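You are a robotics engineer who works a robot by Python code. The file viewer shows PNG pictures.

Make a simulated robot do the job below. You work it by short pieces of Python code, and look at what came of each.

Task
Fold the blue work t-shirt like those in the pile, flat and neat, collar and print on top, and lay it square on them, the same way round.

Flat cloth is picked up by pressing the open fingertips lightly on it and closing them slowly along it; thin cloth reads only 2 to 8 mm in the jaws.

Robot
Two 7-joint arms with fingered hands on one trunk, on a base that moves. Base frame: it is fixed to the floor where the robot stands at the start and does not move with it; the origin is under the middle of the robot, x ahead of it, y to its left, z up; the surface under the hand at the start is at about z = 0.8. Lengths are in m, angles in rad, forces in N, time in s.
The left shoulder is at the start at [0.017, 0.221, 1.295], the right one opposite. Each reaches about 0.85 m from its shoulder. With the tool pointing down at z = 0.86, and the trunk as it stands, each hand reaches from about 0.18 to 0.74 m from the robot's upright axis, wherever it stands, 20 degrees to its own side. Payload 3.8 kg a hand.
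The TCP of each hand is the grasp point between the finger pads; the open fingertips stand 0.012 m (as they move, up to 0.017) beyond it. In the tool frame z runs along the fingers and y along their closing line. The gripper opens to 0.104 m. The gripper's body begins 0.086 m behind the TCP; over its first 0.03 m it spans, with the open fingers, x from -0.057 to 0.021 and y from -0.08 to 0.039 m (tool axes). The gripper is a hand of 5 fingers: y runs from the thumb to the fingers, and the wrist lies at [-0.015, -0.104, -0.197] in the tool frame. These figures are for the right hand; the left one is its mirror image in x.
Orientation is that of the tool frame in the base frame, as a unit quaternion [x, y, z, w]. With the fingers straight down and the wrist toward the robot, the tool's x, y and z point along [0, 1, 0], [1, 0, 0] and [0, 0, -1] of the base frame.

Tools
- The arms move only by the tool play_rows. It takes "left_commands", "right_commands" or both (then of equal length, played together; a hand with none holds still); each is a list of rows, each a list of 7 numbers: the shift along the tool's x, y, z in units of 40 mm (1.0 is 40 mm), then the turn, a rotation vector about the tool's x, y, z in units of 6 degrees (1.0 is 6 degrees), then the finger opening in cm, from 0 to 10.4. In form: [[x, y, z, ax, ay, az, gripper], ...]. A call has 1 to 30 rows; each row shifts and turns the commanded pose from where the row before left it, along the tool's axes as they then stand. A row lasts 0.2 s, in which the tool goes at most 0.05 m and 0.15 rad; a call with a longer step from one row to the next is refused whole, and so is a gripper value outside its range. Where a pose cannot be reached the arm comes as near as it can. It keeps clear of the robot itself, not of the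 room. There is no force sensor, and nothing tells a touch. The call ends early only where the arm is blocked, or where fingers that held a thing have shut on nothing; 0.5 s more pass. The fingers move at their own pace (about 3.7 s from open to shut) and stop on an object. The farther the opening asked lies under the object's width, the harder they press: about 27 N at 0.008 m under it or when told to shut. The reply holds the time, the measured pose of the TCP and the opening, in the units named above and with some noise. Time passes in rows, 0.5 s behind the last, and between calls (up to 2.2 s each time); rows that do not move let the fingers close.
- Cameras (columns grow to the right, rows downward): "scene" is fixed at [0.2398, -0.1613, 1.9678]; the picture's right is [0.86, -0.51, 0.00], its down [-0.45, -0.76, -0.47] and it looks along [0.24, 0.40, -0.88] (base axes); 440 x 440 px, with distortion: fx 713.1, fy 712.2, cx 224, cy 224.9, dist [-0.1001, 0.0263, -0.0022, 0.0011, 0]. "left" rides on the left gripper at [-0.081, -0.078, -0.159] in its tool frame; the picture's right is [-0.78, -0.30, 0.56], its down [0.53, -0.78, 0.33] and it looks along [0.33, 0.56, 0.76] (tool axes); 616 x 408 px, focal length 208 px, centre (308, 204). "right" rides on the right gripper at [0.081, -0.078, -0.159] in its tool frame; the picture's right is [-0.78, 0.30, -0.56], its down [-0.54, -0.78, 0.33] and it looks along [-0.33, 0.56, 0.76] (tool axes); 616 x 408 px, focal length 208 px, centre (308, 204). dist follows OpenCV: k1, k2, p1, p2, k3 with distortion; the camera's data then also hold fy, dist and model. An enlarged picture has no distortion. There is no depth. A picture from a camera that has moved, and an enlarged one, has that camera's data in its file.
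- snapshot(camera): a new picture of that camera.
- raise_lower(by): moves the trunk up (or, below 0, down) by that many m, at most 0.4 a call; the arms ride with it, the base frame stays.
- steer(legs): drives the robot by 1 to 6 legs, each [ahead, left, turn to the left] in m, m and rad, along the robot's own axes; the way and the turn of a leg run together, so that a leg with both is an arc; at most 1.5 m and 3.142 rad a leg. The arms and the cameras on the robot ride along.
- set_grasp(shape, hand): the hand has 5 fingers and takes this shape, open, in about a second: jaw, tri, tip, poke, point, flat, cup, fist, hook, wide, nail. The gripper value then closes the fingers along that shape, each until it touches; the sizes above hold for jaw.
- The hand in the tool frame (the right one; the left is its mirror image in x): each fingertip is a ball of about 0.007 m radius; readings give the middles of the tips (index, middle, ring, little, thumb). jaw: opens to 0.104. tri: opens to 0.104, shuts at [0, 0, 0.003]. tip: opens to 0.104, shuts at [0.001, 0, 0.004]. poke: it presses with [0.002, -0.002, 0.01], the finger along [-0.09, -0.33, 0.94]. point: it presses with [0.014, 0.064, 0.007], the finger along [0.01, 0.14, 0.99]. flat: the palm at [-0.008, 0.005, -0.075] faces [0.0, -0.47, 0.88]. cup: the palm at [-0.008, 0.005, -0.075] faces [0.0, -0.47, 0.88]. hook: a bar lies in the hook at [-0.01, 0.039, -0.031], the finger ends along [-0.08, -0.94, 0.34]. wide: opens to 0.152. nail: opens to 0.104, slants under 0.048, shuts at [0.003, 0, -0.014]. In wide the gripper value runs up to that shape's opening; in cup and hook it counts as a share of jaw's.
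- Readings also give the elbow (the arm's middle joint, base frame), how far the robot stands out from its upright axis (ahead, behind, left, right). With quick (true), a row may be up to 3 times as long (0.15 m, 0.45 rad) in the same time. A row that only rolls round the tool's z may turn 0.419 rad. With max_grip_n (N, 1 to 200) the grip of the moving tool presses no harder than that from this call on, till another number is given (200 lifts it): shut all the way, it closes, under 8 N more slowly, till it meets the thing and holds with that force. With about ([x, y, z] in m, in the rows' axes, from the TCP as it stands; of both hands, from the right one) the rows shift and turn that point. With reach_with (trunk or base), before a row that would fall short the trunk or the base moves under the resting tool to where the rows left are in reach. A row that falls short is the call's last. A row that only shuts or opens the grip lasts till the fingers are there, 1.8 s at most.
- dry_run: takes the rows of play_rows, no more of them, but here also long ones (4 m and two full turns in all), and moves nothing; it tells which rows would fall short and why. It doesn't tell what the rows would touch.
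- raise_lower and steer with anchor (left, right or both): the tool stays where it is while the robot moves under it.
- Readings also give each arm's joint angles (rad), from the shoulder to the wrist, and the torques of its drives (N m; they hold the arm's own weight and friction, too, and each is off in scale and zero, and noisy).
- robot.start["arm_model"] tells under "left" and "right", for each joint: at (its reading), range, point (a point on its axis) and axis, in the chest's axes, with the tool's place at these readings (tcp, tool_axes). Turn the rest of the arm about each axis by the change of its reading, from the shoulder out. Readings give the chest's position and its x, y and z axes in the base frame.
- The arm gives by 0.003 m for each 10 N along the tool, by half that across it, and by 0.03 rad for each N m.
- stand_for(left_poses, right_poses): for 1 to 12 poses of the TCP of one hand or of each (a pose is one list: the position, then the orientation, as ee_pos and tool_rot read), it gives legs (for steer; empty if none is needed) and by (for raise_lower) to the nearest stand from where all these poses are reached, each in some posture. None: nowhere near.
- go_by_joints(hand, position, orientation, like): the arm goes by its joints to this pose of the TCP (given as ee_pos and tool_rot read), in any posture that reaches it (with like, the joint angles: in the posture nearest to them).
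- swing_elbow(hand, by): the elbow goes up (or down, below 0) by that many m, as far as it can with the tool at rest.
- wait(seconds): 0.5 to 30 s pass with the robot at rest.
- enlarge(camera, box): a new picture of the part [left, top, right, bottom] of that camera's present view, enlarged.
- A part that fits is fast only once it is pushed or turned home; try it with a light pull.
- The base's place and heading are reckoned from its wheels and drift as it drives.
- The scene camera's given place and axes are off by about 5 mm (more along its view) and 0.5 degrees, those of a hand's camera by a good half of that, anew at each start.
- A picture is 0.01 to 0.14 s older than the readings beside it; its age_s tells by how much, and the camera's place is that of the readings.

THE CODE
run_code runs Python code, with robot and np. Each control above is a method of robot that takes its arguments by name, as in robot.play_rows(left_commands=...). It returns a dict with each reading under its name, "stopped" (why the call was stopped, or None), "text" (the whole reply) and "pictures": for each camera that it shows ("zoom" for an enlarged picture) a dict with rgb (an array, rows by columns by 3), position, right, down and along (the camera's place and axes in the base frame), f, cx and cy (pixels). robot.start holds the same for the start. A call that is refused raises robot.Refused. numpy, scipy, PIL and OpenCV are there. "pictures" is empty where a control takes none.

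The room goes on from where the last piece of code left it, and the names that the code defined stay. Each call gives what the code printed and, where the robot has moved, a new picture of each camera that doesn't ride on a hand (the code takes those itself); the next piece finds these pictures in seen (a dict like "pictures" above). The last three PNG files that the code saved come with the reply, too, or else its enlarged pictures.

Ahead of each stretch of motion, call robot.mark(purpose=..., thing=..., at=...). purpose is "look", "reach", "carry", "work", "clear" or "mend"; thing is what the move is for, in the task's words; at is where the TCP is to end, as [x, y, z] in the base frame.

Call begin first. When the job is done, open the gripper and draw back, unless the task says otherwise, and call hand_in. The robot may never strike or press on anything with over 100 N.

Request:
begin()

```text
The code runs in /workdir/runs/start0.
t: 0.0
left_ee_pos: [0.3362, 0.3346, 1.0699]
left_tool_rot: [0.71, 0.704, -0.002, -0.001]
left_grip_width: 0.1037
left_shape: jaw
left_fingertips: [[-0.006, 0.0581, 0.0032], [0.011, 0.0593, 0.0036], [0.0275, 0.0604, 0.0004], [0.0429, 0.0572, -0.0196], [0.0001, -0.0592, 0.0026]]
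left_joint angles: [-0.239, 0.578, 0.524, 2.503, 0.768, -1.681, 0.187]
left_joint torques: [5.3, 6.95, 3.4, 4.32, -0.05, 0.69, 0.02]
left_elbow: [-0.0199, 0.3929, 1.0602]
right_ee_pos: [0.4261, -0.0604, 1.0967]
right_tool_rot: [0.708, 0.706, -0.005, 0.001]
right_grip_width: 0.1037
right_shape: jaw
right_fingertips: [[0.0062, 0.0583, 0.0027], [-0.0114, 0.0589, 0.004], [-0.0284, 0.0593, -0.0002], [-0.0427, 0.0564, -0.0194], [-0.0001, -0.0585, 0.0015]]
right_joint angles: [0.436, -0.026, -0.476, 2.183, -0.147, -1.993, 0.4]
right_joint torques: [11.32, -2.69, 1.91, 4.83, -0.44, 0.66, 0.04]
right_elbow: [0.1579, -0.2, 1.0392]
trunk travel left (down, up): [-0.366, 0.09]
robot x, y, heading: [-0.0038, -0.0008, -0.004]
stands out: [0.5, 0.33, 0.47, 0.3]
chest position: [-0.0232, 0.0002, 1.296]
chest axes: [[0.9997, 0.0, -0.0229], [0.0, 1.0, -0.0001], [0.0229, 0.0001, 0.9997]]
at 0 s; pictures: scene
```

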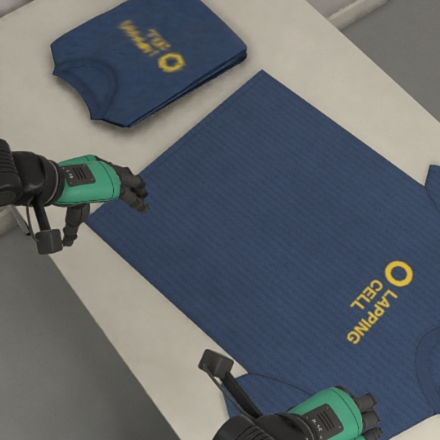

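```python
import json, pickle, os
from PIL import Image
print(os.getcwd())
s=robot.start
for k,v in s.items():
    if k not in('pictures','text'): print(k, v)
P={}
for c in ['scene','left','right']:
    r=robot.snapshot(camera=c)
    p=r['pictures'][c]; P[c]=p
    print(c,{k:v for k,v in p.items() if k!='rgb'})
    im=Image.fromarray(p['rgb']); im=im.resize((im.width*2,im.height*2),Image.LANCZOS); im.save(f'{c}0.png')
```

```text
/workdir/runs/start0
stopped None
t 0.0
left_ee_pos [0.3362, 0.3346, 1.0699]
left_tool_rot [0.71, 0.704, -0.002, -0.001]
left_grip_width 0.1037
left_shape jaw
left_fingertips [[-0.006, 0.0581, 0.0032], [0.011, 0.0593, 0.0036], [0.0275, 0.0604, 0.0004], [0.0429, 0.0572, -0.0196], [0.0001, -0.0592, 0.0026]]
left_joint angles [-0.239, 0.578, 0.524, 2.503, 0.768, -1.681, 0.187]
left_joint torques [5.3, 6.95, 3.4, 4.32, -0.05, 0.69, 0.02]
left_elbow [-0.0199, 0.3929, 1.0602]
right_ee_pos [0.4261, -0.0604, 1.0967]
right_tool_rot [0.708, 0.706, -0.005, 0.001]
right_grip_width 0.1037
right_shape jaw
right_fingertips [[0.0062, 0.0583, 0.0027], [-0.0114, 0.0589, 0.004], [-0.0284, 0.0593, -0.0002], [-0.0427, 0.0564, -0.0194], [-0.0001, -0.0585, 0.0015]]
right_joint angles [0.436, -0.026, -0.476, 2.183, -0.147, -1.993, 0.4]
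right_joint torques [11.32, -2.69, 1.91, 4.83, -0.44, 0.66, 0.04]
right_elbow [0.1579, -0.2, 1.0392]
trunk travel left (down, up) [-0.366, 0.09]
robot x, y, heading [-0.0038, -0.0008, -0.004]
stands out [0.5, 0.33, 0.47, 0.3]
chest position [-0.0232, 0.0002, 1.296]
chest axes [[0.9997, 0.0, -0.0229], [0.0, 1.0, -0.0001], [0.0229, 0.0001, 0.9997]]
arm_model {'left': {'at': [-0.23859, 0.57858, 0.52325, 2.50228, 0.76742, -1.6804, 0.18605], 'range': [[-1.15192, 2.96706], [-0.40143, 2.56563], [-2.56563, 2.56563], [0.03491, 2.51327], [-2.86234, 2.86234], [-2.00713, 2.00713], [-3.00197, 3.00197]], 'point': [[0.0399, 0.152, 0.0003], [0.0399, 0.221, 0.0003], [0.0225, 0.2689, -0.071], [0.0089, 0.3931, -0.2355], [0.1003, 0.3928, -0.1761], [0.2563, 0.3506, -0.0224], [0.2903, 0.3502, -0.0656]], 'axis': [[0.0, -1.0, -0.0001], [0.9717, 0.0, -0.2363], [0.1978, -0.5469, 0.8135], [0.3737, -0.7252, -0.5784], [-0.6995, 0.1892, -0.6892], [-0.1541, -0.9816, -0.1132], [-0.6171, 0.0061, 0.7869]], 'slides': [False, False, False, False, False, False, False], 'tcp': [0.3644, 0.3345, -0.2175], 'tool_axes': [[0.0087, 1.0, -0.001], [0.9998, -0.0087, 0.0193], [0.0193, -0.0012, -0.9998]]}, 'right': {'at': [0.43668, -0.02566, -0.47682, 2.18428, -0.14661, -1.99247, 0.39933], 'range': [[-1.15192, 2.96706], [-0.40143, 2.56563], [-2.56563, 2.56563], [0.03491, 2.51327], [-2.86234, 2.86234], [-2.00713, 2.00713], [-3.00197, 3.00197]], 'point': [[0.0399, -0.1522, 0.0002], [0.0399, -0.2212, 0.0002], [0.0769, -0.219, -0.0791], [0.187, -0.2002, -0.2529], [0.254, -0.1539, -0.1803], [0.3456, -0.0735, 0.0065], [0.3795, -0.074, -0.0368]], 'axis': [[0.0, -1.0, -0.0001], [-0.9061, 0.0, -0.423], [0.4229, 0.0257, -0.9058], [0.4255, -0.8882, 0.1735], [0.4108, 0.3603, 0.8375], [0.3032, -0.9203, 0.2473], [0.6164, -0.0085, -0.7874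]], 'slides': [False, False, False, False, False, False, False], 'tcp': [0.4537, -0.0605, -0.1889], 'tool_axes': [[0.0032, 1.0, -0.0082], [0.9998, -0.0031, 0.0185], [0.0184, -0.0083, -0.9998]]}}
scene {'position': array([ 0.2398, -0.1613,  1.9678]), 'right': array([ 0.8608, -0.509 ,  0.    ]), 'down': array([-0.4499, -0.7608, -0.4677]), 'along': array([ 0.2381,  0.4026, -0.8839]), 'f': 713.1, 'cx': 224.0, 'cy': 224.9, 'fy': 712.2, 'dist': array([-0.1001,  0.0263, -0.0022,  0.0011,  0.    ]), 'model': 'radial', 'age_s': 0.053}
left {'position': array([0.2577, 0.2546, 1.2289]), 'right': array([-0.3047, -0.7748, -0.554 ]), 'down': array([-0.7732,  0.5409, -0.331 ]), 'along': array([ 0.5561,  0.3276, -0.7638]), 'f': 208.1, 'cx': 308.0, 'cy': 204.0, 'age_s': 0.037}
right {'position': array([0.3491, 0.0226, 1.2556]), 'right': array([ 0.296 , -0.7719,  0.5627]), 'down': array([-0.7799, -0.5354, -0.3242]), 'along': array([ 0.5515, -0.3429, -0.7605]), 'f': 208.1, 'cx': 308.0, 'cy': 204.0, 'age_s': 0.047}
at 0 s; pictures: scene0.png, left0.png, right0.png
```

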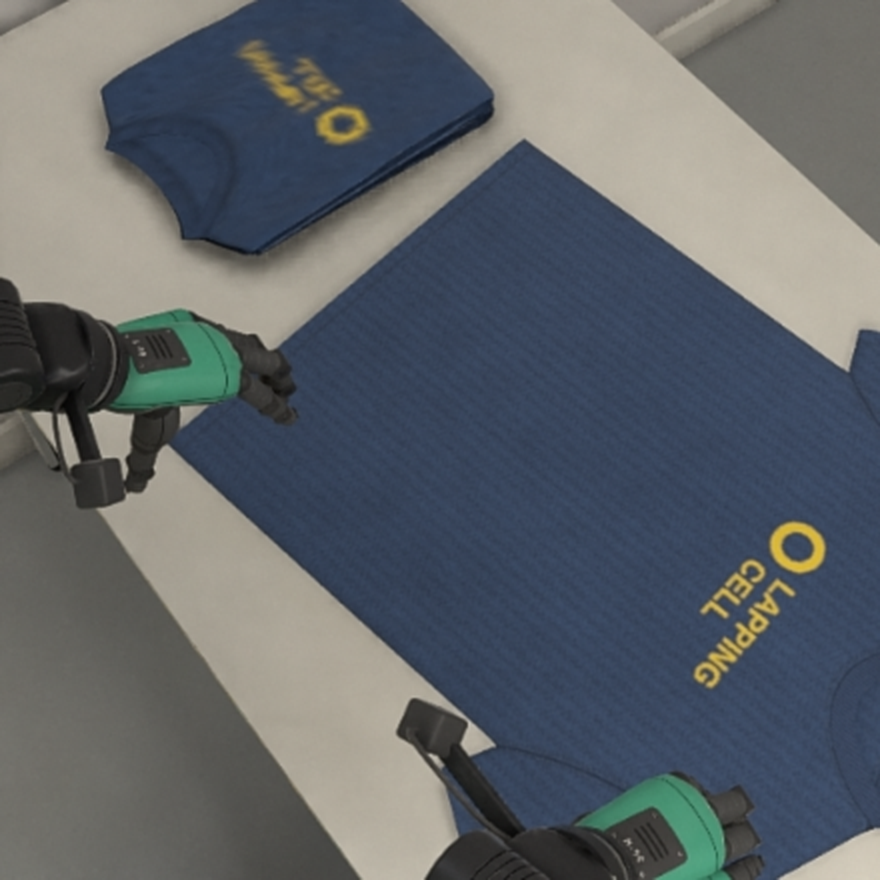

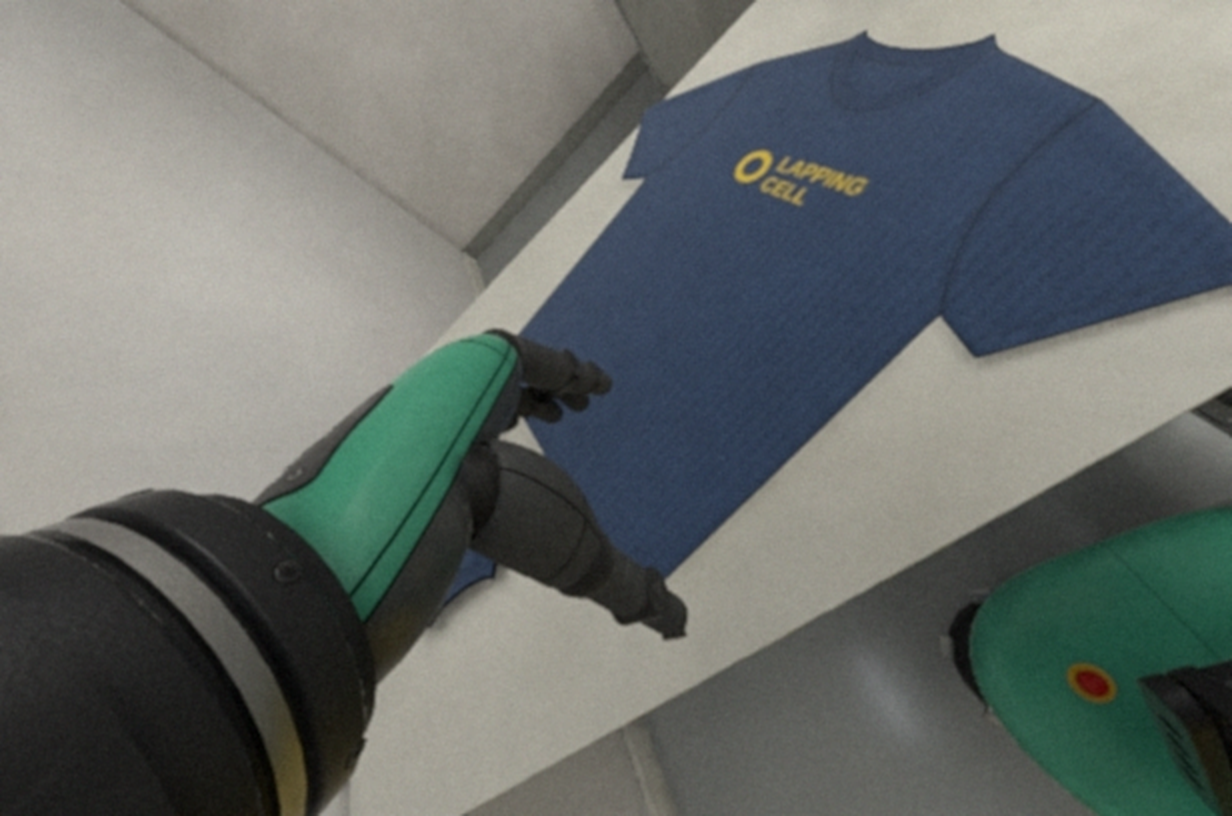

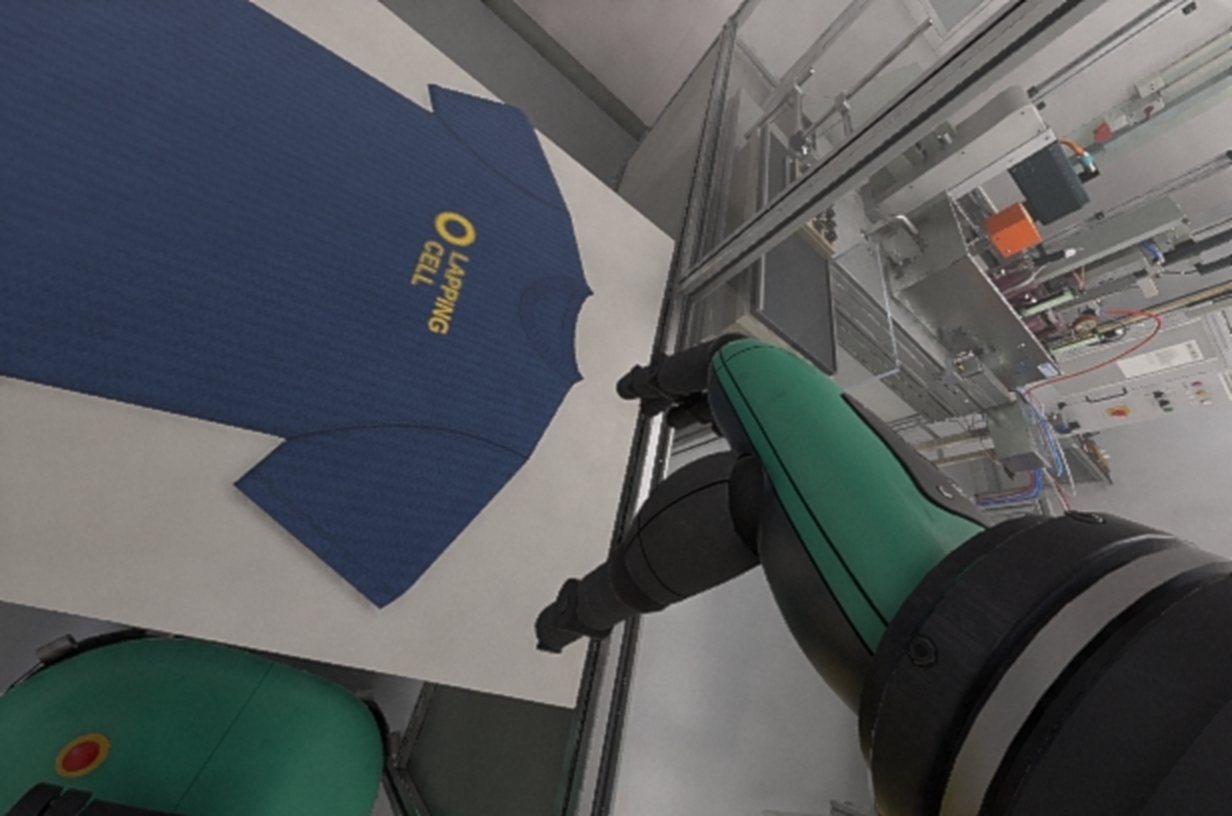

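```python
import cv2
from scipy.spatial.transform import Rotation as R
def proj(p,X):
    X=np.asarray(X,float); d=X-p['position']
    z=d@p['along']; x=(d@p['right'])/z; y=(d@p['down'])/z
    if 'dist' in p and p['dist'] is not None:
        k1,k2,p1,p2,k3=p['dist']; r2=x*x+y*y; g=1+k1*r2+k2*r2*r2+k3*r2**3
        x,y=x*g+2*p1*x*y+p2*(r2+2*x*x), y*g+p1*(r2+2*y*y)+2*p2*x*y
    u=p['cx']+p['f']*x; v=p['cy']+p.get('fy',p['f'])*y
    u=np.where(z>0,u,-1e4); v=np.where(z>0,v,-1e4)
    return np.stack([u,v],-1)
def ray(p,u,v):
    x=(u-p['cx'])/p['f']; y=(v-p['cy'])/p.get('fy',p['f'])
    if 'dist' in p and p['dist'] is not None:
        K=np.eye(3); x,y=cv2.undistortPoints(np.array([[[x,y]]],float),K,np.array(p['dist'],float))[0,0]
    d=p['along']+x*p['right']+y*p['down']; return d/np.linalg.norm(d)
def bp(p,u,v,z=0.8):
    d=ray(p,u,v); t=(z-p['position'][2])/d[2]; return p['position']+t*d
def tri(obs):
    A=np.zeros((3,3));b=np.zeros(3)
    for p,u,v in obs:
        d=ray(p,u,v); M=np.eye(3)-np.outer(d,d); A+=M;b+=M@p['position']
    X=np.linalg.solve(A,b)
    return X,[np.round(proj(p,X)-[u,v],1) for p,u,v in obs]
def top(p,z=0.8,xr=(0.1,1.15),yr=(-0.6,1.0),res=0.0015,grid=True,marks=()):
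    # picture: up = +x, left = +y
    xs=np.arange(xr[1],xr[0],-res); ys=np.arange(yr[1],yr[0],-res)
    Y,X=np.meshgrid(ys,xs)
    uv=proj(p,np.stack([X,Y,np.full_like(X,z)],-1)).astype(np.float32)
    im=cv2.remap(np.ascontiguousarray(p['rgb']),uv[...,0],uv[...,1],cv2.INTER_CUBIC)
    if grid:
        ov=im.copy()
        for x in np.arange(np.ceil(xr[0]*10)/10,xr[1],0.1):
            r=int(round((xr[1]-x)/res)); cv2.line(ov,(0,r),(im.shape[1],r),(255,255,255),1); cv2.putText(im,f'{x:.1f}',(2,r-2),0,0.45,(255,60,60),1);cv2.putText(ov,f'{x:.1f}',(2,r-2),0,0.45,(255,60,60),1)
        for y in np.arange(np.ceil(yr[0]*10)/10,yr[1],0.1):
            c=int(round((yr[1]-y)/res)); cv2.line(ov,(c,0),(c,im.shape[0]),(255,255,255),1); cv2.putText(im,f'{y:.1f}',(c+2,12),0,0.45,(255,60,60),1);cv2.putText(ov,f'{y:.1f}',(c+2,12),0,0.45,(255,60,60),1)
        im=cv2.addWeighted(im,0.75,ov,0.25,0)
    for m in marks:
        cv2.circle(im,(int(round((yr[1]-m[1])/res)),int(round((xr[1]-m[0])/res))),3,(255,0,0),-1)
    return im
def save(im,n): Image.fromarray(im).save(n)
for c in P: save(top(P[c]),f'top_{c}.png')
```

```text
at 0 s; pictures: top_scene.png, top_left.png, top_right.png
```

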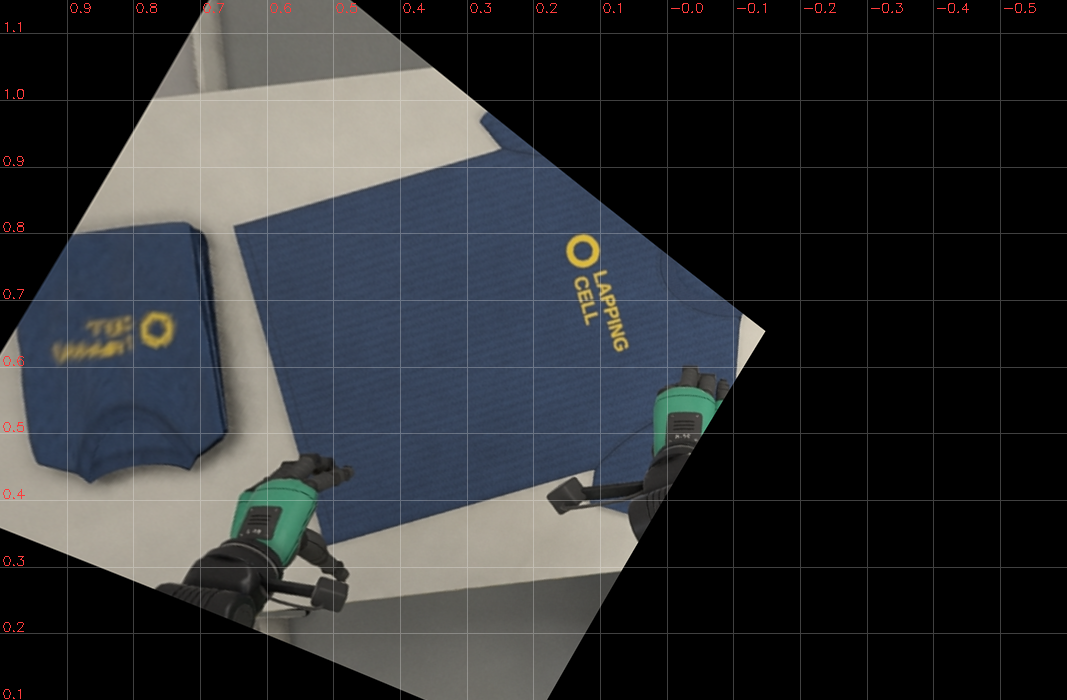

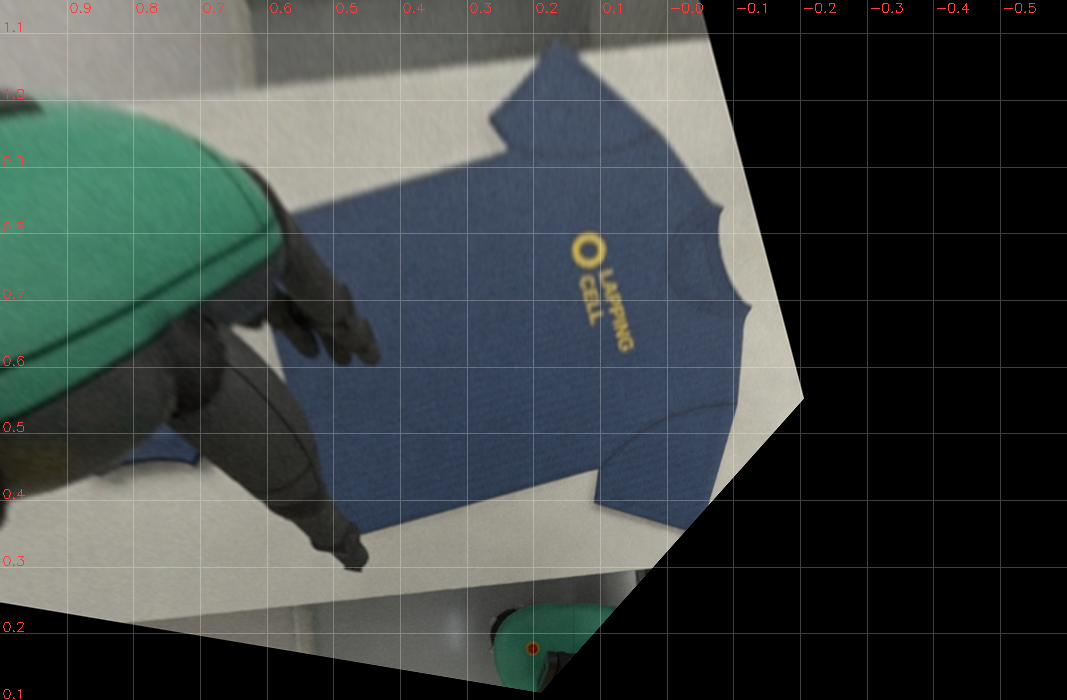

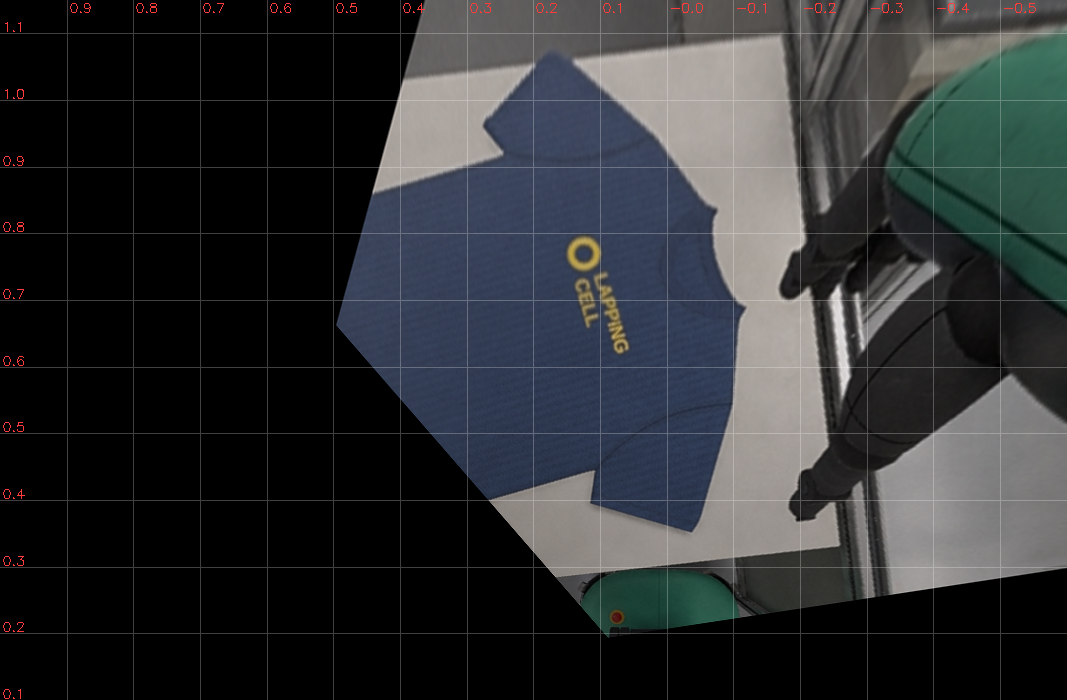

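```python
r=robot.enlarge(camera='scene',box=[40,0,260,150]); Z1=r['pictures']['zoom']; print({k:v for k,v in Z1.items() if k!='rgb'},Z1['rgb'].shape)
r=robot.enlarge(camera='scene',box=[100,30,260,140]); Z2=r['pictures']['zoom']
save(cv2.resize(Z1['rgb'],None,fx=2,fy=2,interpolation=cv2.INTER_CUBIC),'z1.png');save(cv2.resize(Z2['rgb'],None,fx=2,fy=2,interpolation=cv2.INTER_CUBIC),'z2.png')
```

```text
{'position': array([ 0.2398, -0.1613,  1.9678]), 'right': array([ 0.8608, -0.509 ,  0.    ]), 'down': array([-0.4499, -0.7608, -0.4677]), 'along': array([ 0.2381,  0.4026, -0.8839]), 'f': 1405.1, 'cx': 368.6, 'cy': 451.7, 'age_s': 0.053} (440, 440, 3)
at 0 s; pictures: z1.png, z2.png
```

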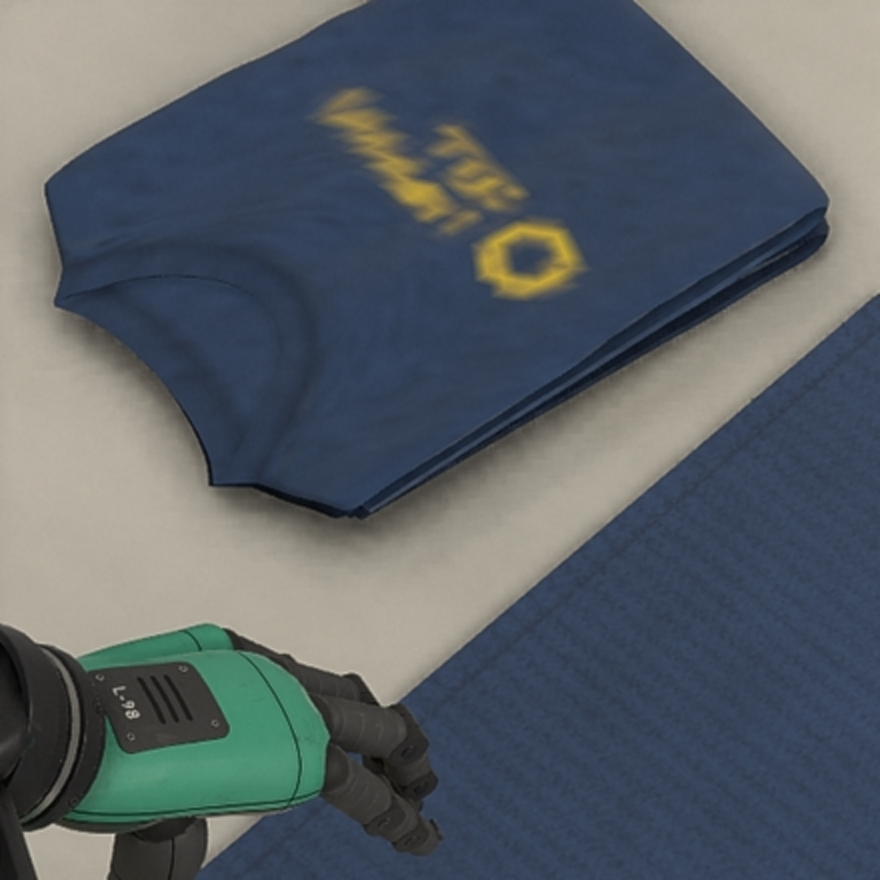

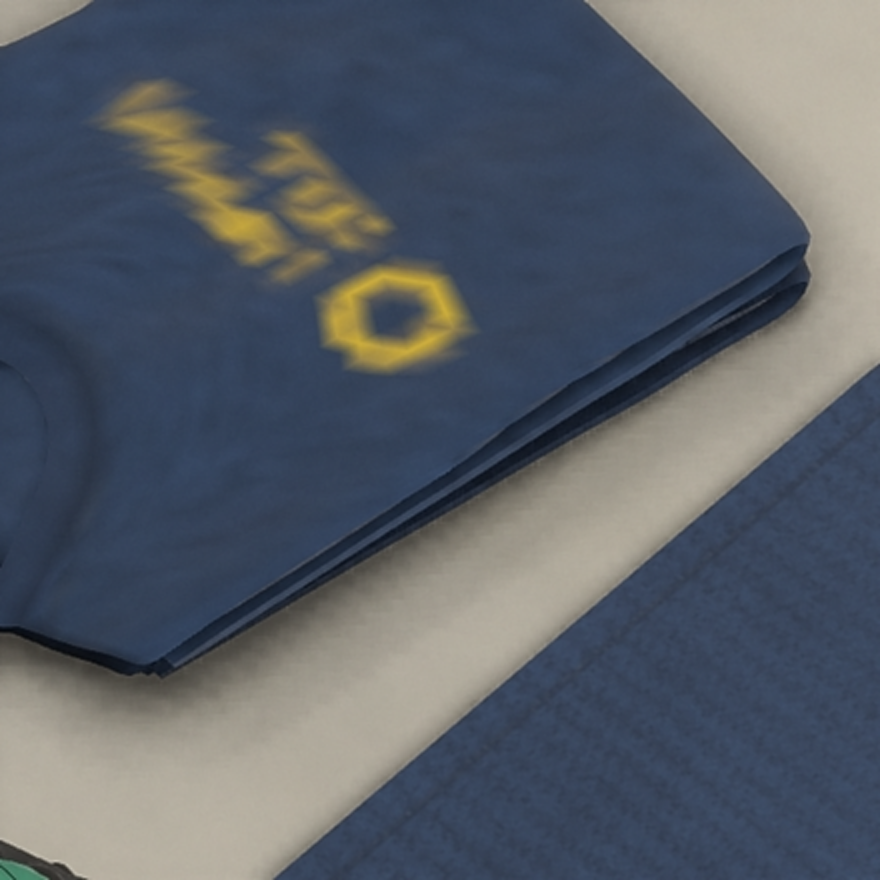

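```python
def zoom(cam,box,name=None,s=2):
    r=robot.enlarge(camera=cam,box=box); z=r['pictures']['zoom']
    if name: save(cv2.resize(z['rgb'],None,fx=s,fy=s,interpolation=cv2.INTER_CUBIC),name)
    return z
Za=zoom('right',[220,120,330,220],'za.png')
Zb=zoom('right',[100,200,230,320],'zb.png')
Zc=zoom('scene',[190,50,300,160],'zc.png')
```

```text
at 0 s; pictures: za.png, zb.png, zc.png
```

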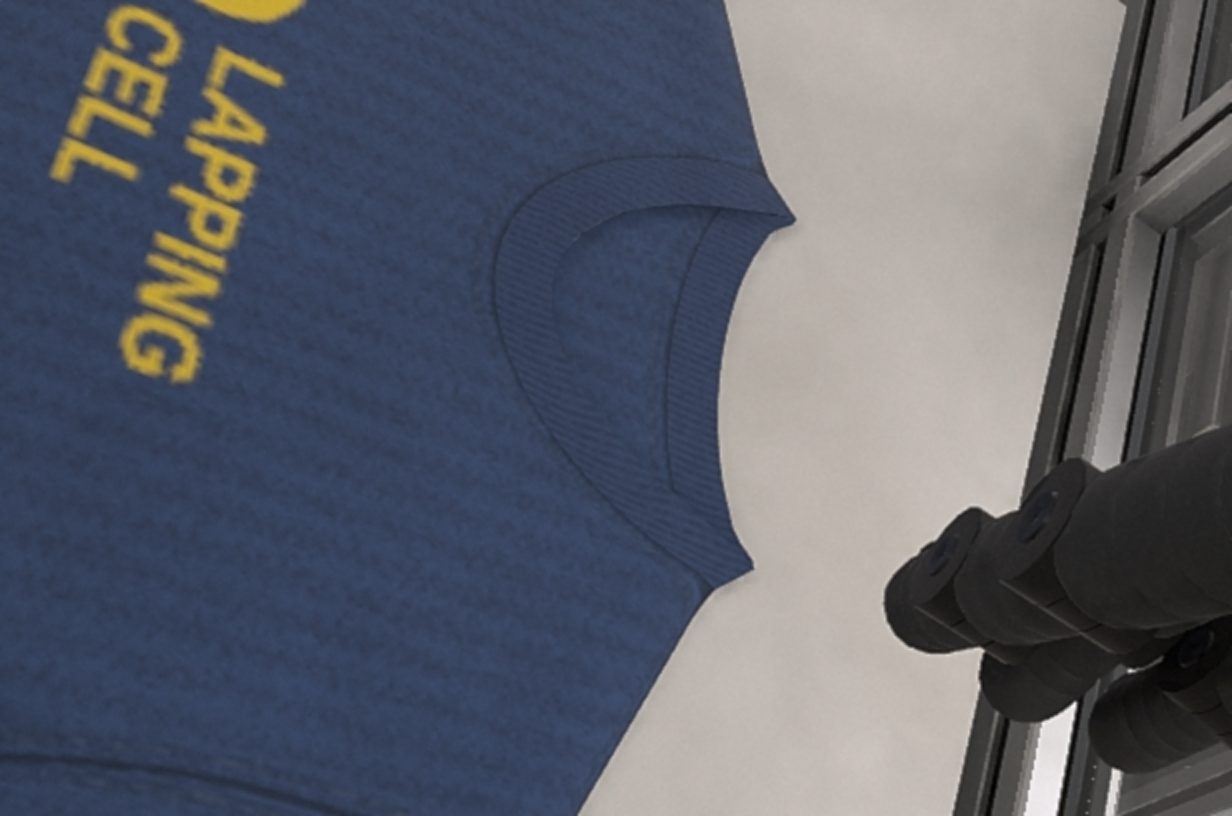

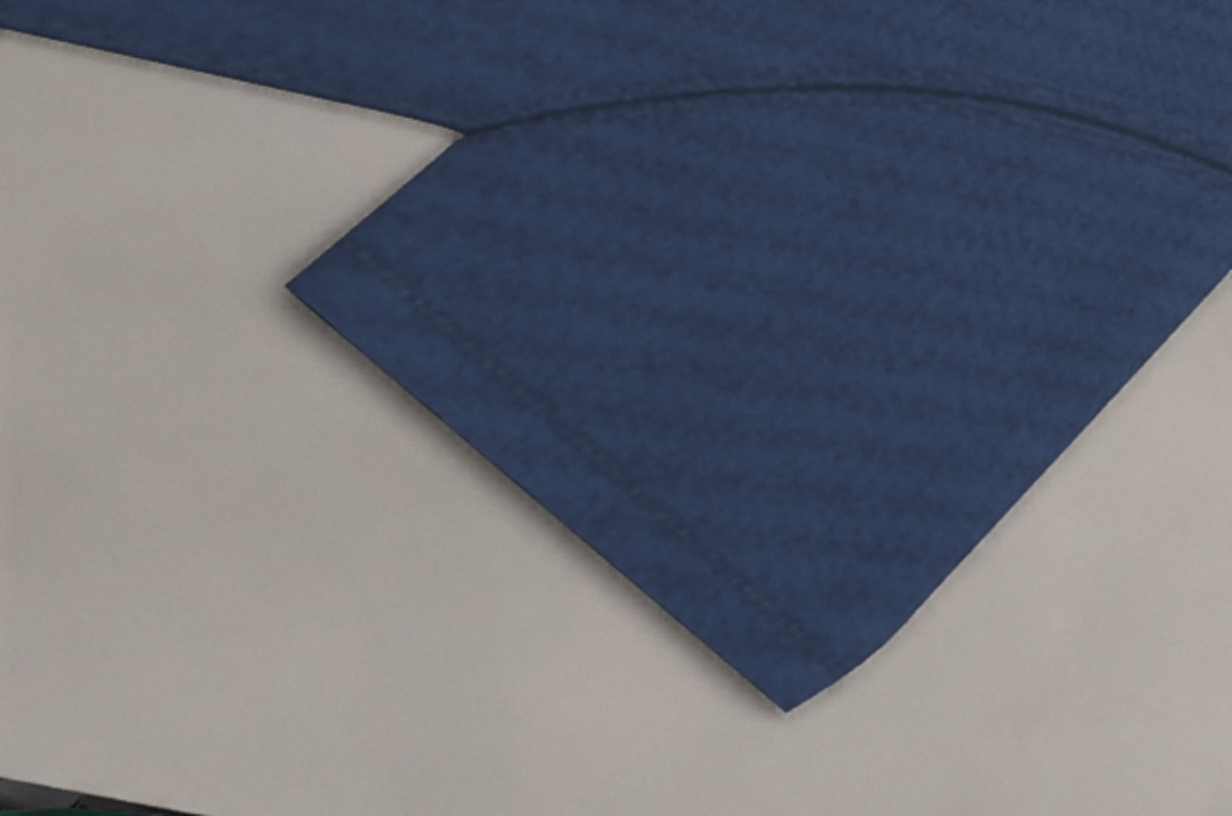

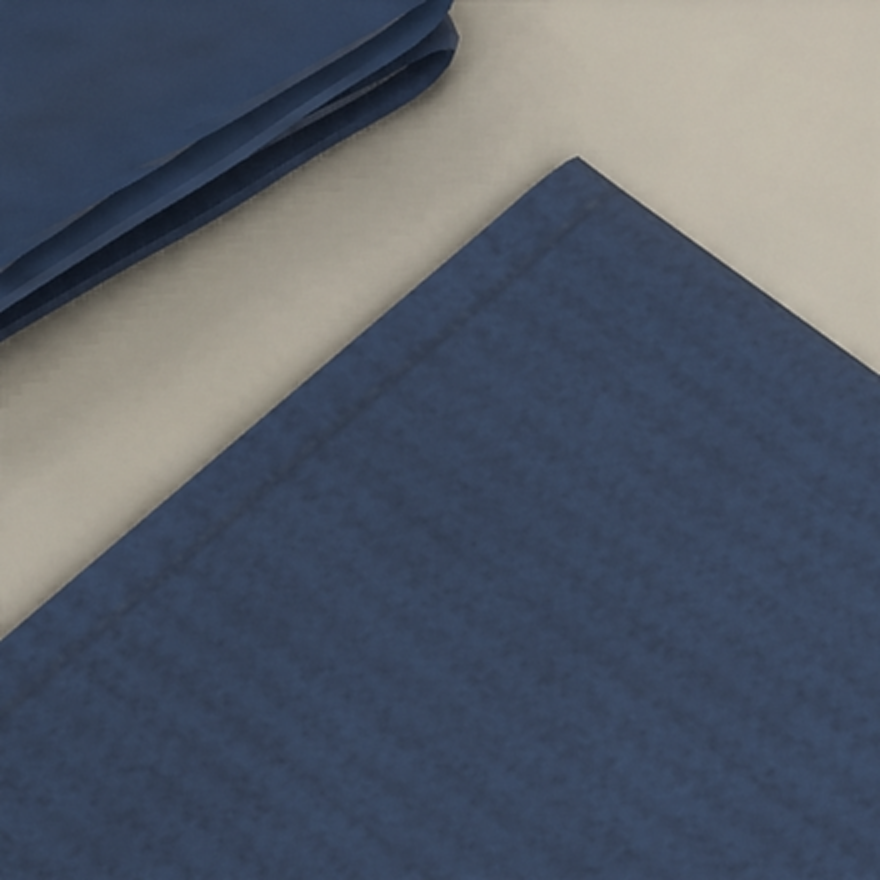

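```python
S,Lc,Rc=P['scene'],P['left'],P['right']
def ycent(p,box):
    im=p['rgb'].astype(float); m=(im[...,0]-im[...,2]>40)
    mm=np.zeros_like(m); mm[box[1]:box[3],box[0]:box[2]]=True
    v,u=np.nonzero(m&mm); return u.mean(),v.mean()
# logo ring centre, armpit near etc (pixel in 2x pictures /2 -0.25)
def h(u,v): return (u/2-0.25,v/2-0.25)
pts={'ring':[(S,*h(797,547)),(Lc,*h(753,166)),(Rc,*h(454,228))],
'armpit_near':[(S,*h(497,745)),(Lc,*h(941,316)),(Rc,*h(284,438))],
'armpit_far':[(S,*h(850,374)),(Lc,*h(643,179)),(Rc,*h(433,112))],
'cuff_far_low':[(S,*h(859,330)),(Lc,*h(622,178)),(Rc,*h(428,84))],
'cuff_near_low':[(Lc,*h(976,357)),(Rc,*h(234,484))],
'collar_far':[(Lc,*h(866,31)),(Rc,*h(594,293))],
'collar_near':[(Lc,*h(995,34)),(Rc,*h(583,378))],
'shoulder_near':[(Lc,*h(1099,99)),(Rc,*h(527,459))]}
for k,o in pts.items():
    X,e=tri(o); print(k,X.round(4),e,[bp(p,u,v,0.803)[:2].round(3) for p,u,v in o])
for n,(u,v) in {'hem_far':h(524,139),'hem_near':h(172,441),'t1':h(100,510),'t2':h(355,872),'tf1':h(612,2),'tf2':h(878,243)}.items(): print(n,bp(S,u,v,0.803).round(4))
for n,(u,v) in {'cuff_near_top':h(381,608),'shoulder_far':h(569,212),'tn':h(573,708),'tf':h(674,241),'tn2':h(2,601)}.items(): print(n,bp(Rc,u,v,0.803).round(4))
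for z in (0.80,0.82,0.83,0.84,0.85):
    print(z,[bp(S,*h(u,v),z)[:2].round(3) for u,v in [(101,90),(106,148),(183,237),(255,253),(493,98),(493,118),(400,0),(255,0)]])
print(bp(Lc,*h(494,578),0.83), tri([(S,*h(183,237)),(Lc,*h(494,577))]))
Zd=zoom('left',[200,260,280,320],'zd.png')
```

```text
ring [0.7662 0.1226 0.8076] [array([-1.3,  1.8]), array([-1.3,  0.7]), array([ 1.4, -0.4])] [array([0.773, 0.125]), array([0.771, 0.118]), array([0.766, 0.125])]
armpit_near [0.4432 0.1069 0.809 ] [array([-1. ,  0.5]), array([-1.2, -0.5]), array([0.7, 0.3])] [array([0.446, 0.108]), array([0.444, 0.104]), array([0.444, 0.109])]
armpit_far [0.9247 0.2435 0.8012] [array([-0.6,  1.3]), array([-0.6,  0.7]), array([ 1.1, -0.5])] [array([0.927, 0.245]), array([0.923, 0.241]), array([0.918, 0.243])]
cuff_far_low [0.9571 0.2721 0.8091] [array([-0.1,  3. ]), array([-1. ,  1.1]), array([ 1.1, -1.2])] [array([0.966, 0.28 ]), array([0.968, 0.267]), array([0.958, 0.274])]
cuff_near_low [0.3943 0.1122 0.8093] [array([-0.6, -0.3]), array([-0.2,  0.6])] [array([0.395, 0.11 ]), array([0.396, 0.114])]
collar_far [ 0.8226 -0.0742  0.8123] [array([-0.4, -0.4]), array([-0.1,  0.5])] [array([ 0.833, -0.081]), array([ 0.835, -0.076])]
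collar_near [ 0.6758 -0.1137  0.8155] [array([-0.9, -0.5]), array([-0.2,  0.7])] [array([ 0.686, -0.125]), array([ 0.688, -0.117])]
shoulder_near [ 0.5372 -0.0938  0.8134] [array([-0.5, -0.2]), array([-0.1,  0.3])] [array([ 0.543, -0.103]), array([ 0.542, -0.096])]
hem_far [0.81   0.6473 0.803 ]
hem_near [0.3369 0.5086 0.803 ]
t1 [0.2491 0.4776 0.803 ]
t2 [0.2924 0.0759 0.803 ]
tf1 [1.0008 0.7657 0.803 ]
tf2 [1.0481 0.3523 0.803 ]
cuff_near_top [ 0.3528 -0.0371  0.803 ]
shoulder_far [0.9461 0.0212 0.803 ]
tn [ 0.3316 -0.2558  0.803 ]
tf [ 1.0918 -0.1692  0.803 ]
tn2 [0.2851 0.1653 0.803 ]
0.8 [array([0.455, 0.943]), array([0.427, 0.865]), array([0.447, 0.718]), array([0.501, 0.662]), array([0.813, 0.714]), array([0.798, 0.691]), array([0.799, 0.892]), array([0.659, 0.976])]
0.82 [array([0.451, 0.924]), array([0.424, 0.848]), array([0.444, 0.703]), array([0.497, 0.648]), array([0.803, 0.699]), array([0.789, 0.676]), array([0.789, 0.874]), array([0.652, 0.956])]
0.83 [array([0.449, 0.914]), array([0.422, 0.839]), array([0.442, 0.695]), array([0.495, 0.641]), array([0.798, 0.692]), array([0.784, 0.669]), array([0.785, 0.865]), array([0.648, 0.947])]
0.84 [array([0.448, 0.905]), array([0.42, 0.83]), array([0.44 , 0.688]), array([0.492, 0.634]), array([0.793, 0.684]), array([0.779, 0.661]), array([0.78 , 0.856]), array([0.644, 0.937])]
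0.85 [array([0.446, 0.896]), array([0.419, 0.821]), array([0.438, 0.68 ]), array([0.49 , 0.627]), array([0.788, 0.677]), array([0.774, 0.654]), array([0.775, 0.847]), array([0.641, 0.927])]
[0.43714935 0.6754034  0.83      ] (array([0.45135746, 0.7166909 , 0.79537743]), [array([2.4, 0.9]), array([-1.1,  1.7])])
at 0 s; pictures: zd.png
```

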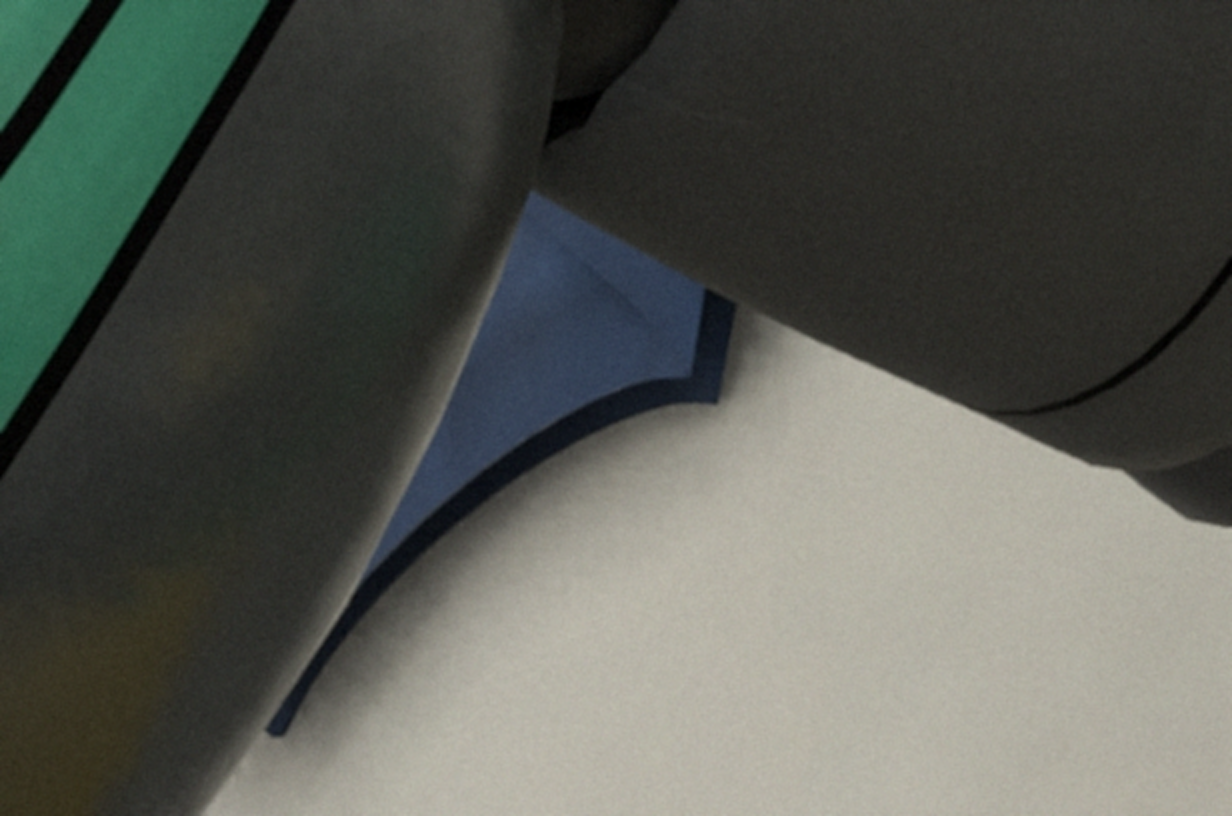

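```python
def Rdown(yaw=0.,tilt=0.,roll=0.):
    # yaw: direction of tool y (thumb->fingers) in base; tilt>0: fingers swing toward tool +y ; roll: about tool y
    R0=R.from_matrix(np.array([[0,1,0],[1,0,0],[0,0,-1]],float).T)
    return R.from_euler('z',yaw,degrees=True)*R0*R.from_euler('x',-tilt,degrees=True)*R.from_euler('y',roll,degrees=True)
def pose(p,r): return [float(x) for x in p]+[float(x) for x in r.as_quat()]
print(Rdown(0,20).as_matrix().round(2))
for x in (0.6,0.65,0.7,0.75,0.8,0.85,0.9,1.0):
    try:
        r=robot.stand_for(right_poses=[pose([x,-0.25,0.815],Rdown(0))])
        print(x,{k:v for k,v in r.items() if k not in('pictures',)})
    except Exception as e: print(x,e)
```

```text
[[ 0.    0.94  0.34]
 [ 1.    0.    0.  ]
 [ 0.    0.34 -0.94]]
0.6 {'stopped': None, 'text': 'legs: []\nby: -0.1', 'legs': [], 'by': -0.1}
0.65 {'stopped': None, 'text': 'legs: []\nby: -0.2', 'legs': [], 'by': -0.2}
0.7 {'stopped': None, 'text': 'legs: []\nby: -0.3', 'legs': [], 'by': -0.3}
0.75 {'stopped': None, 'text': 'legs: [[0.075, 0.0, 0.0]]\nby: -0.3', 'legs': [[0.075, 0.0, 0.0]], 'by': -0.3}
0.8 {'stopped': None, 'text': 'legs: [[0.15, 0.075, 0.0]]\nby: -0.2', 'legs': [[0.15, 0.075, 0.0]], 'by': -0.2}
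0.85 {'stopped': None, 'text': 'legs: [[0.15, 0.075, 0.0], [0.0, 0.0, 0.262]]\nby: -0.2', 'legs': [[0.15, 0.075, 0.0], [0.0, 0.0, 0.262]], 'by': -0.2}
0.9 {'stopped': None, 'text': 'legs: [[0.15, 0.075, 0.0], [0.0, 0.0, 0.524]]\nby: -0.2', 'legs': [[0.15, 0.075, 0.0], [0.0, 0.0, 0.524]], 'by': -0.2}
1.0 {'stopped': None, 'text': 'legs: [[0.375, -0.675, 0.0], [0.0, 0.0, 1.047]]\nby: -0.3', 'legs': [[0.375, -0.675, 0.0], [0.0, 0.0, 1.047]], 'by': -0.3}
at 0 s; pictures: scene
```

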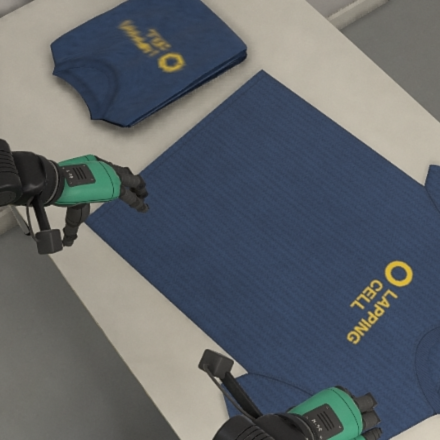

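```python
TH=6.4
eu=np.array([np.cos(np.radians(TH)),np.sin(np.radians(TH)),0]); ev=np.array([-eu[1],eu[0],0]); ez=np.array([0,0,1.])
def T(u,v,z): return u*eu+v*ev+z*ez
def toT(p): p=np.asarray(p); return np.array([p[:2]@eu[:2],p[:2]@ev[:2]])
H0=np.array([0.5735,0.578,0]); a=np.radians(15.7); ew=np.array([np.cos(a),np.sin(a),0]); es=np.array([ew[1],-ew[0],0])
def SH(s,w,z=0.8): return H0+s*es+w*ew+z*ez
def toS(p): d=np.asarray(p)[:2]-H0[:2]; return np.array([d@es[:2],d@ew[:2]]).round(3)
for n,p in dict(hf=(0.81,0.6473),hn=(0.3369,0.5086),an=(0.444,0.107),af=(0.923,0.243),cfl=(0.963,0.274),cnl=(0.395,0.112),cnt=(0.353,-0.037),sn=(0.541,-0.097),sf=(0.946,0.021),cof=(0.83,-0.077),con=(0.685,-0.118),ring=(0.769,0.123)).items(): print(n,toS(p),toT(p).round(3))
for u in (0.7,0.75,0.8,0.85,0.9):
    r=robot.stand_for(left_poses=[pose(T(u,0.46,0.815),Rdown(TH))],right_poses=[pose(T(u,-0.16,0.815),Rdown(TH))]); print(u,r['text'].replace('\n',' '))
r=robot.stand_for(left_poses=[pose(SH(0.025,0.14,0.815),Rdown(15.7))],right_poses=[pose(SH(0.635,0.14,0.815),Rdown(15.7))]); print('far',r['text'])
r=robot.stand_for(left_poses=[pose(SH(0.025,-0.14,0.815),Rdown(15.7))],right_poses=[pose(SH(0.635,-0.14,0.815),Rdown(15.7))]); print('near',r['text'])
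save(top(Rc,z=0.25,xr=(-0.3,0.8),yr=(-0.9,0.7)),'b1.png');save(top(Lc,z=0.25,xr=(-0.3,0.8),yr=(-0.6,1.0)),'b2.png')
```

```text
hf [-0.003  0.246] [0.877 0.553]
hn [ 0.003 -0.247] [0.391 0.468]
an [ 0.418 -0.252] [0.453 0.057]
af [0.417 0.246] [0.944 0.139]
cfl [0.398 0.293] [0.988 0.165]
cnl [ 0.4   -0.298] [0.405 0.067]
cnt [ 0.532 -0.379] [ 0.347 -0.076]
sn [ 0.641 -0.214] [ 0.527 -0.157]
sf [0.637 0.208] [ 0.942 -0.085]
cof [0.7  0.07] [ 0.816 -0.169]
con [ 0.7   -0.081] [ 0.668 -0.194]
ring [0.491 0.065] [0.778 0.037]
0.7 legs: [[0.075, 0.075, 0.0]] by: -0.2
0.75 legs: [[0.075, 0.075, 0.0]] by: -0.3
0.8 legs: [[0.15, 0.075, 0.0]] by: -0.2
0.85 legs: [[0.15, 0.15, 0.0]] by: -0.2
0.9 legs: [[0.15, 0.225, 0.0], [0.0, 0.0, 0.262]] by: -0.2
far legs: [[0.15, 0.15, 0.0], [0.0, 0.0, 0.262]]
by: -0.2
near legs: []
by: -0.2
at 0 s; pictures: scene, b1.png, b2.png
```

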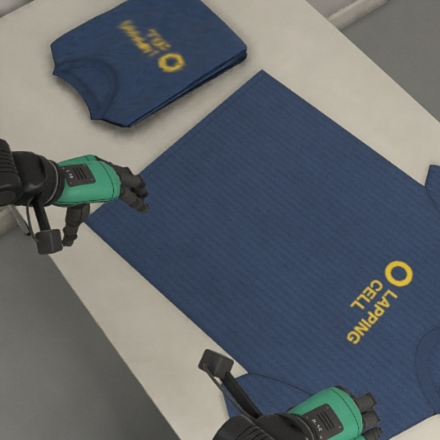

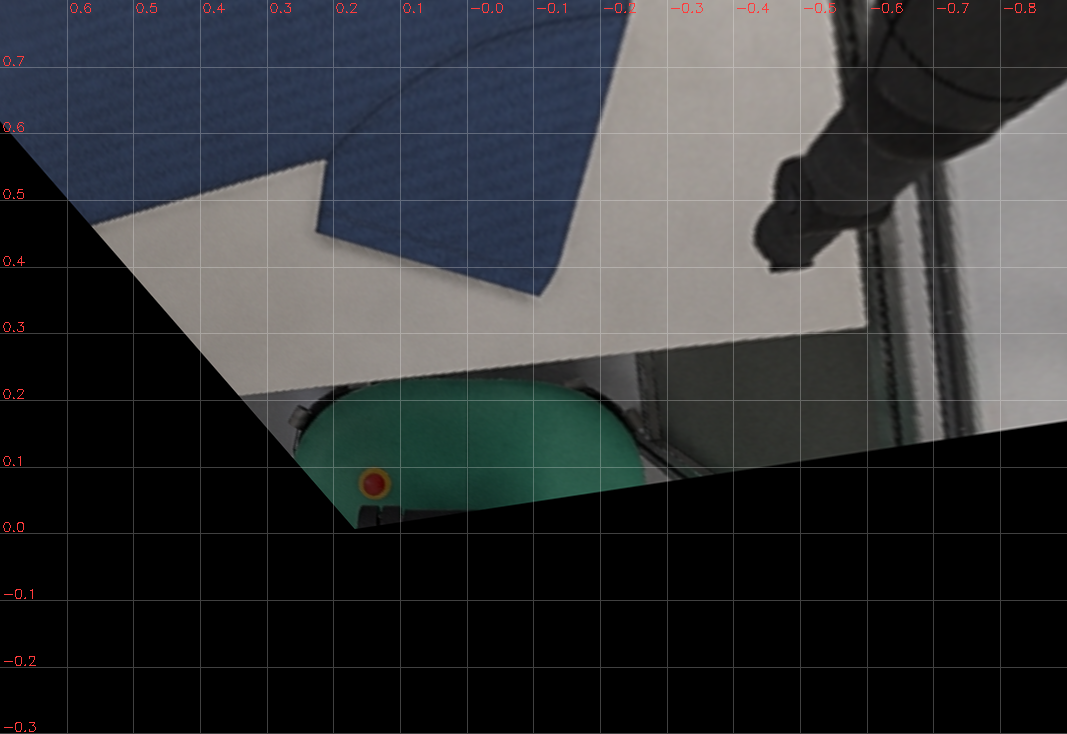

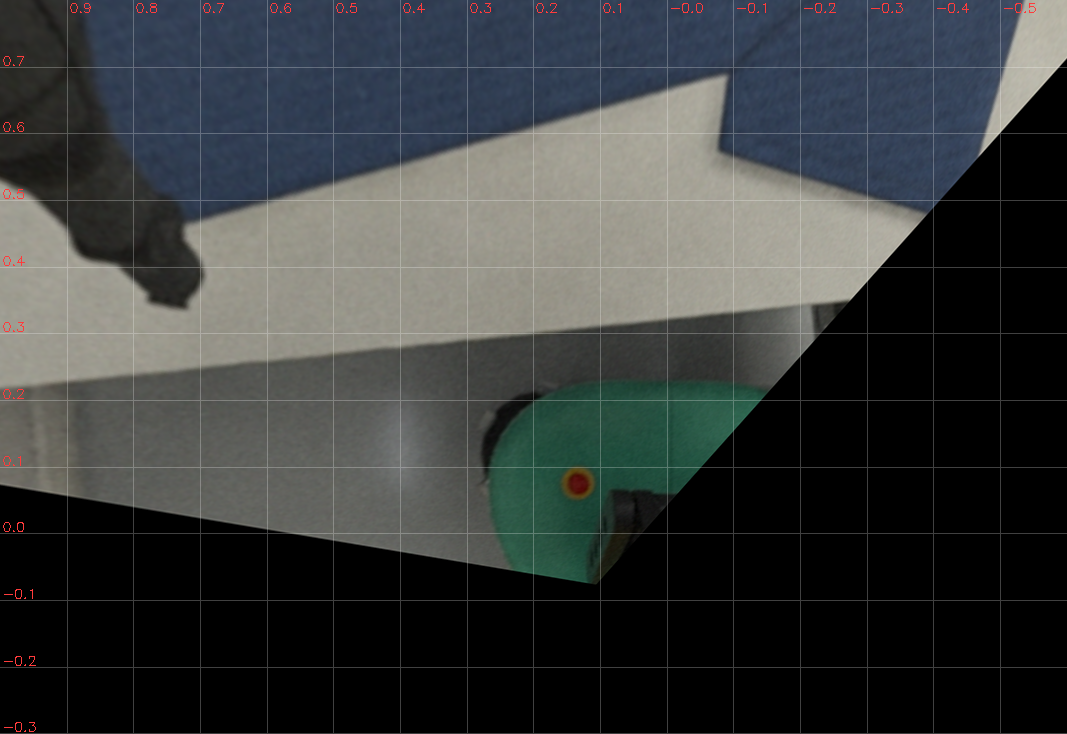

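```python
for n,p,(u,v) in [('skirt near bottom',Lc,h(655,715)),('skirt near bottom2',Lc,h(680,805)),('skirt far',Lc,h(486,285)),('corner',Lc,h(468,252)),('corner2',Lc,h(640,55)),('sk scene',S,h(678,60)),('sk scene2',S,h(775,5)),('sk scene3',S,h(0,468)),('sk scene4',S,h(50,440)),('r1',Rc,h(645,140)),('r2',Rc,h(490,5)),('r3',Rc,h(425,685)),('r4',Rc,h(400,770))]:
    print(n,bp(p,u,v,0.0).round(3))
for n,p,(u,v) in [('tl1',S,h(0,35)),('tl2',S,h(70,2))]: print(n,bp(p,u,v,0.8).round(3),toT(bp(p,u,v,0.8)))
save(top(Lc,z=0.0,xr=(-0.6,2.6),yr=(-1.6,2.2),res=0.004,grid=False,marks=[(0,0),(1,0),(0,1),(1,1)]),'b2.png')
Ze=zoom('scene',[0,0,110,110],'ze.png'); Zf=zoom('left',[200,300,400,408],'zf.png')
```

```text
skirt near bottom [0.21  1.014 0.   ]
skirt near bottom2 [0.018 1.02  0.   ]
skirt far [2.459 1.279 0.   ]
corner [2.916 1.369 0.   ]
corner2 [ 3.117 -0.165  0.   ]
sk scene [1.548 1.221 0.   ]
sk scene2 [1.79  1.243 0.   ]
sk scene3 [ 0.148  1.065 -0.   ]
sk scene4 [0.237 1.071 0.   ]
r1 [ 2.981 -0.101  0.   ]
r2 [2.826 0.858 0.   ]
r3 [ 0.245 -0.327  0.   ]
r4 [ 0.086 -0.36   0.   ]
tl1 [0.39  1.078 0.8  ] [0.50753072 1.02804603]
tl2 [0.477 1.084 0.8  ] [0.59530263 1.02358482]
at 0 s; pictures: b2.png, ze.png, zf.png
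```

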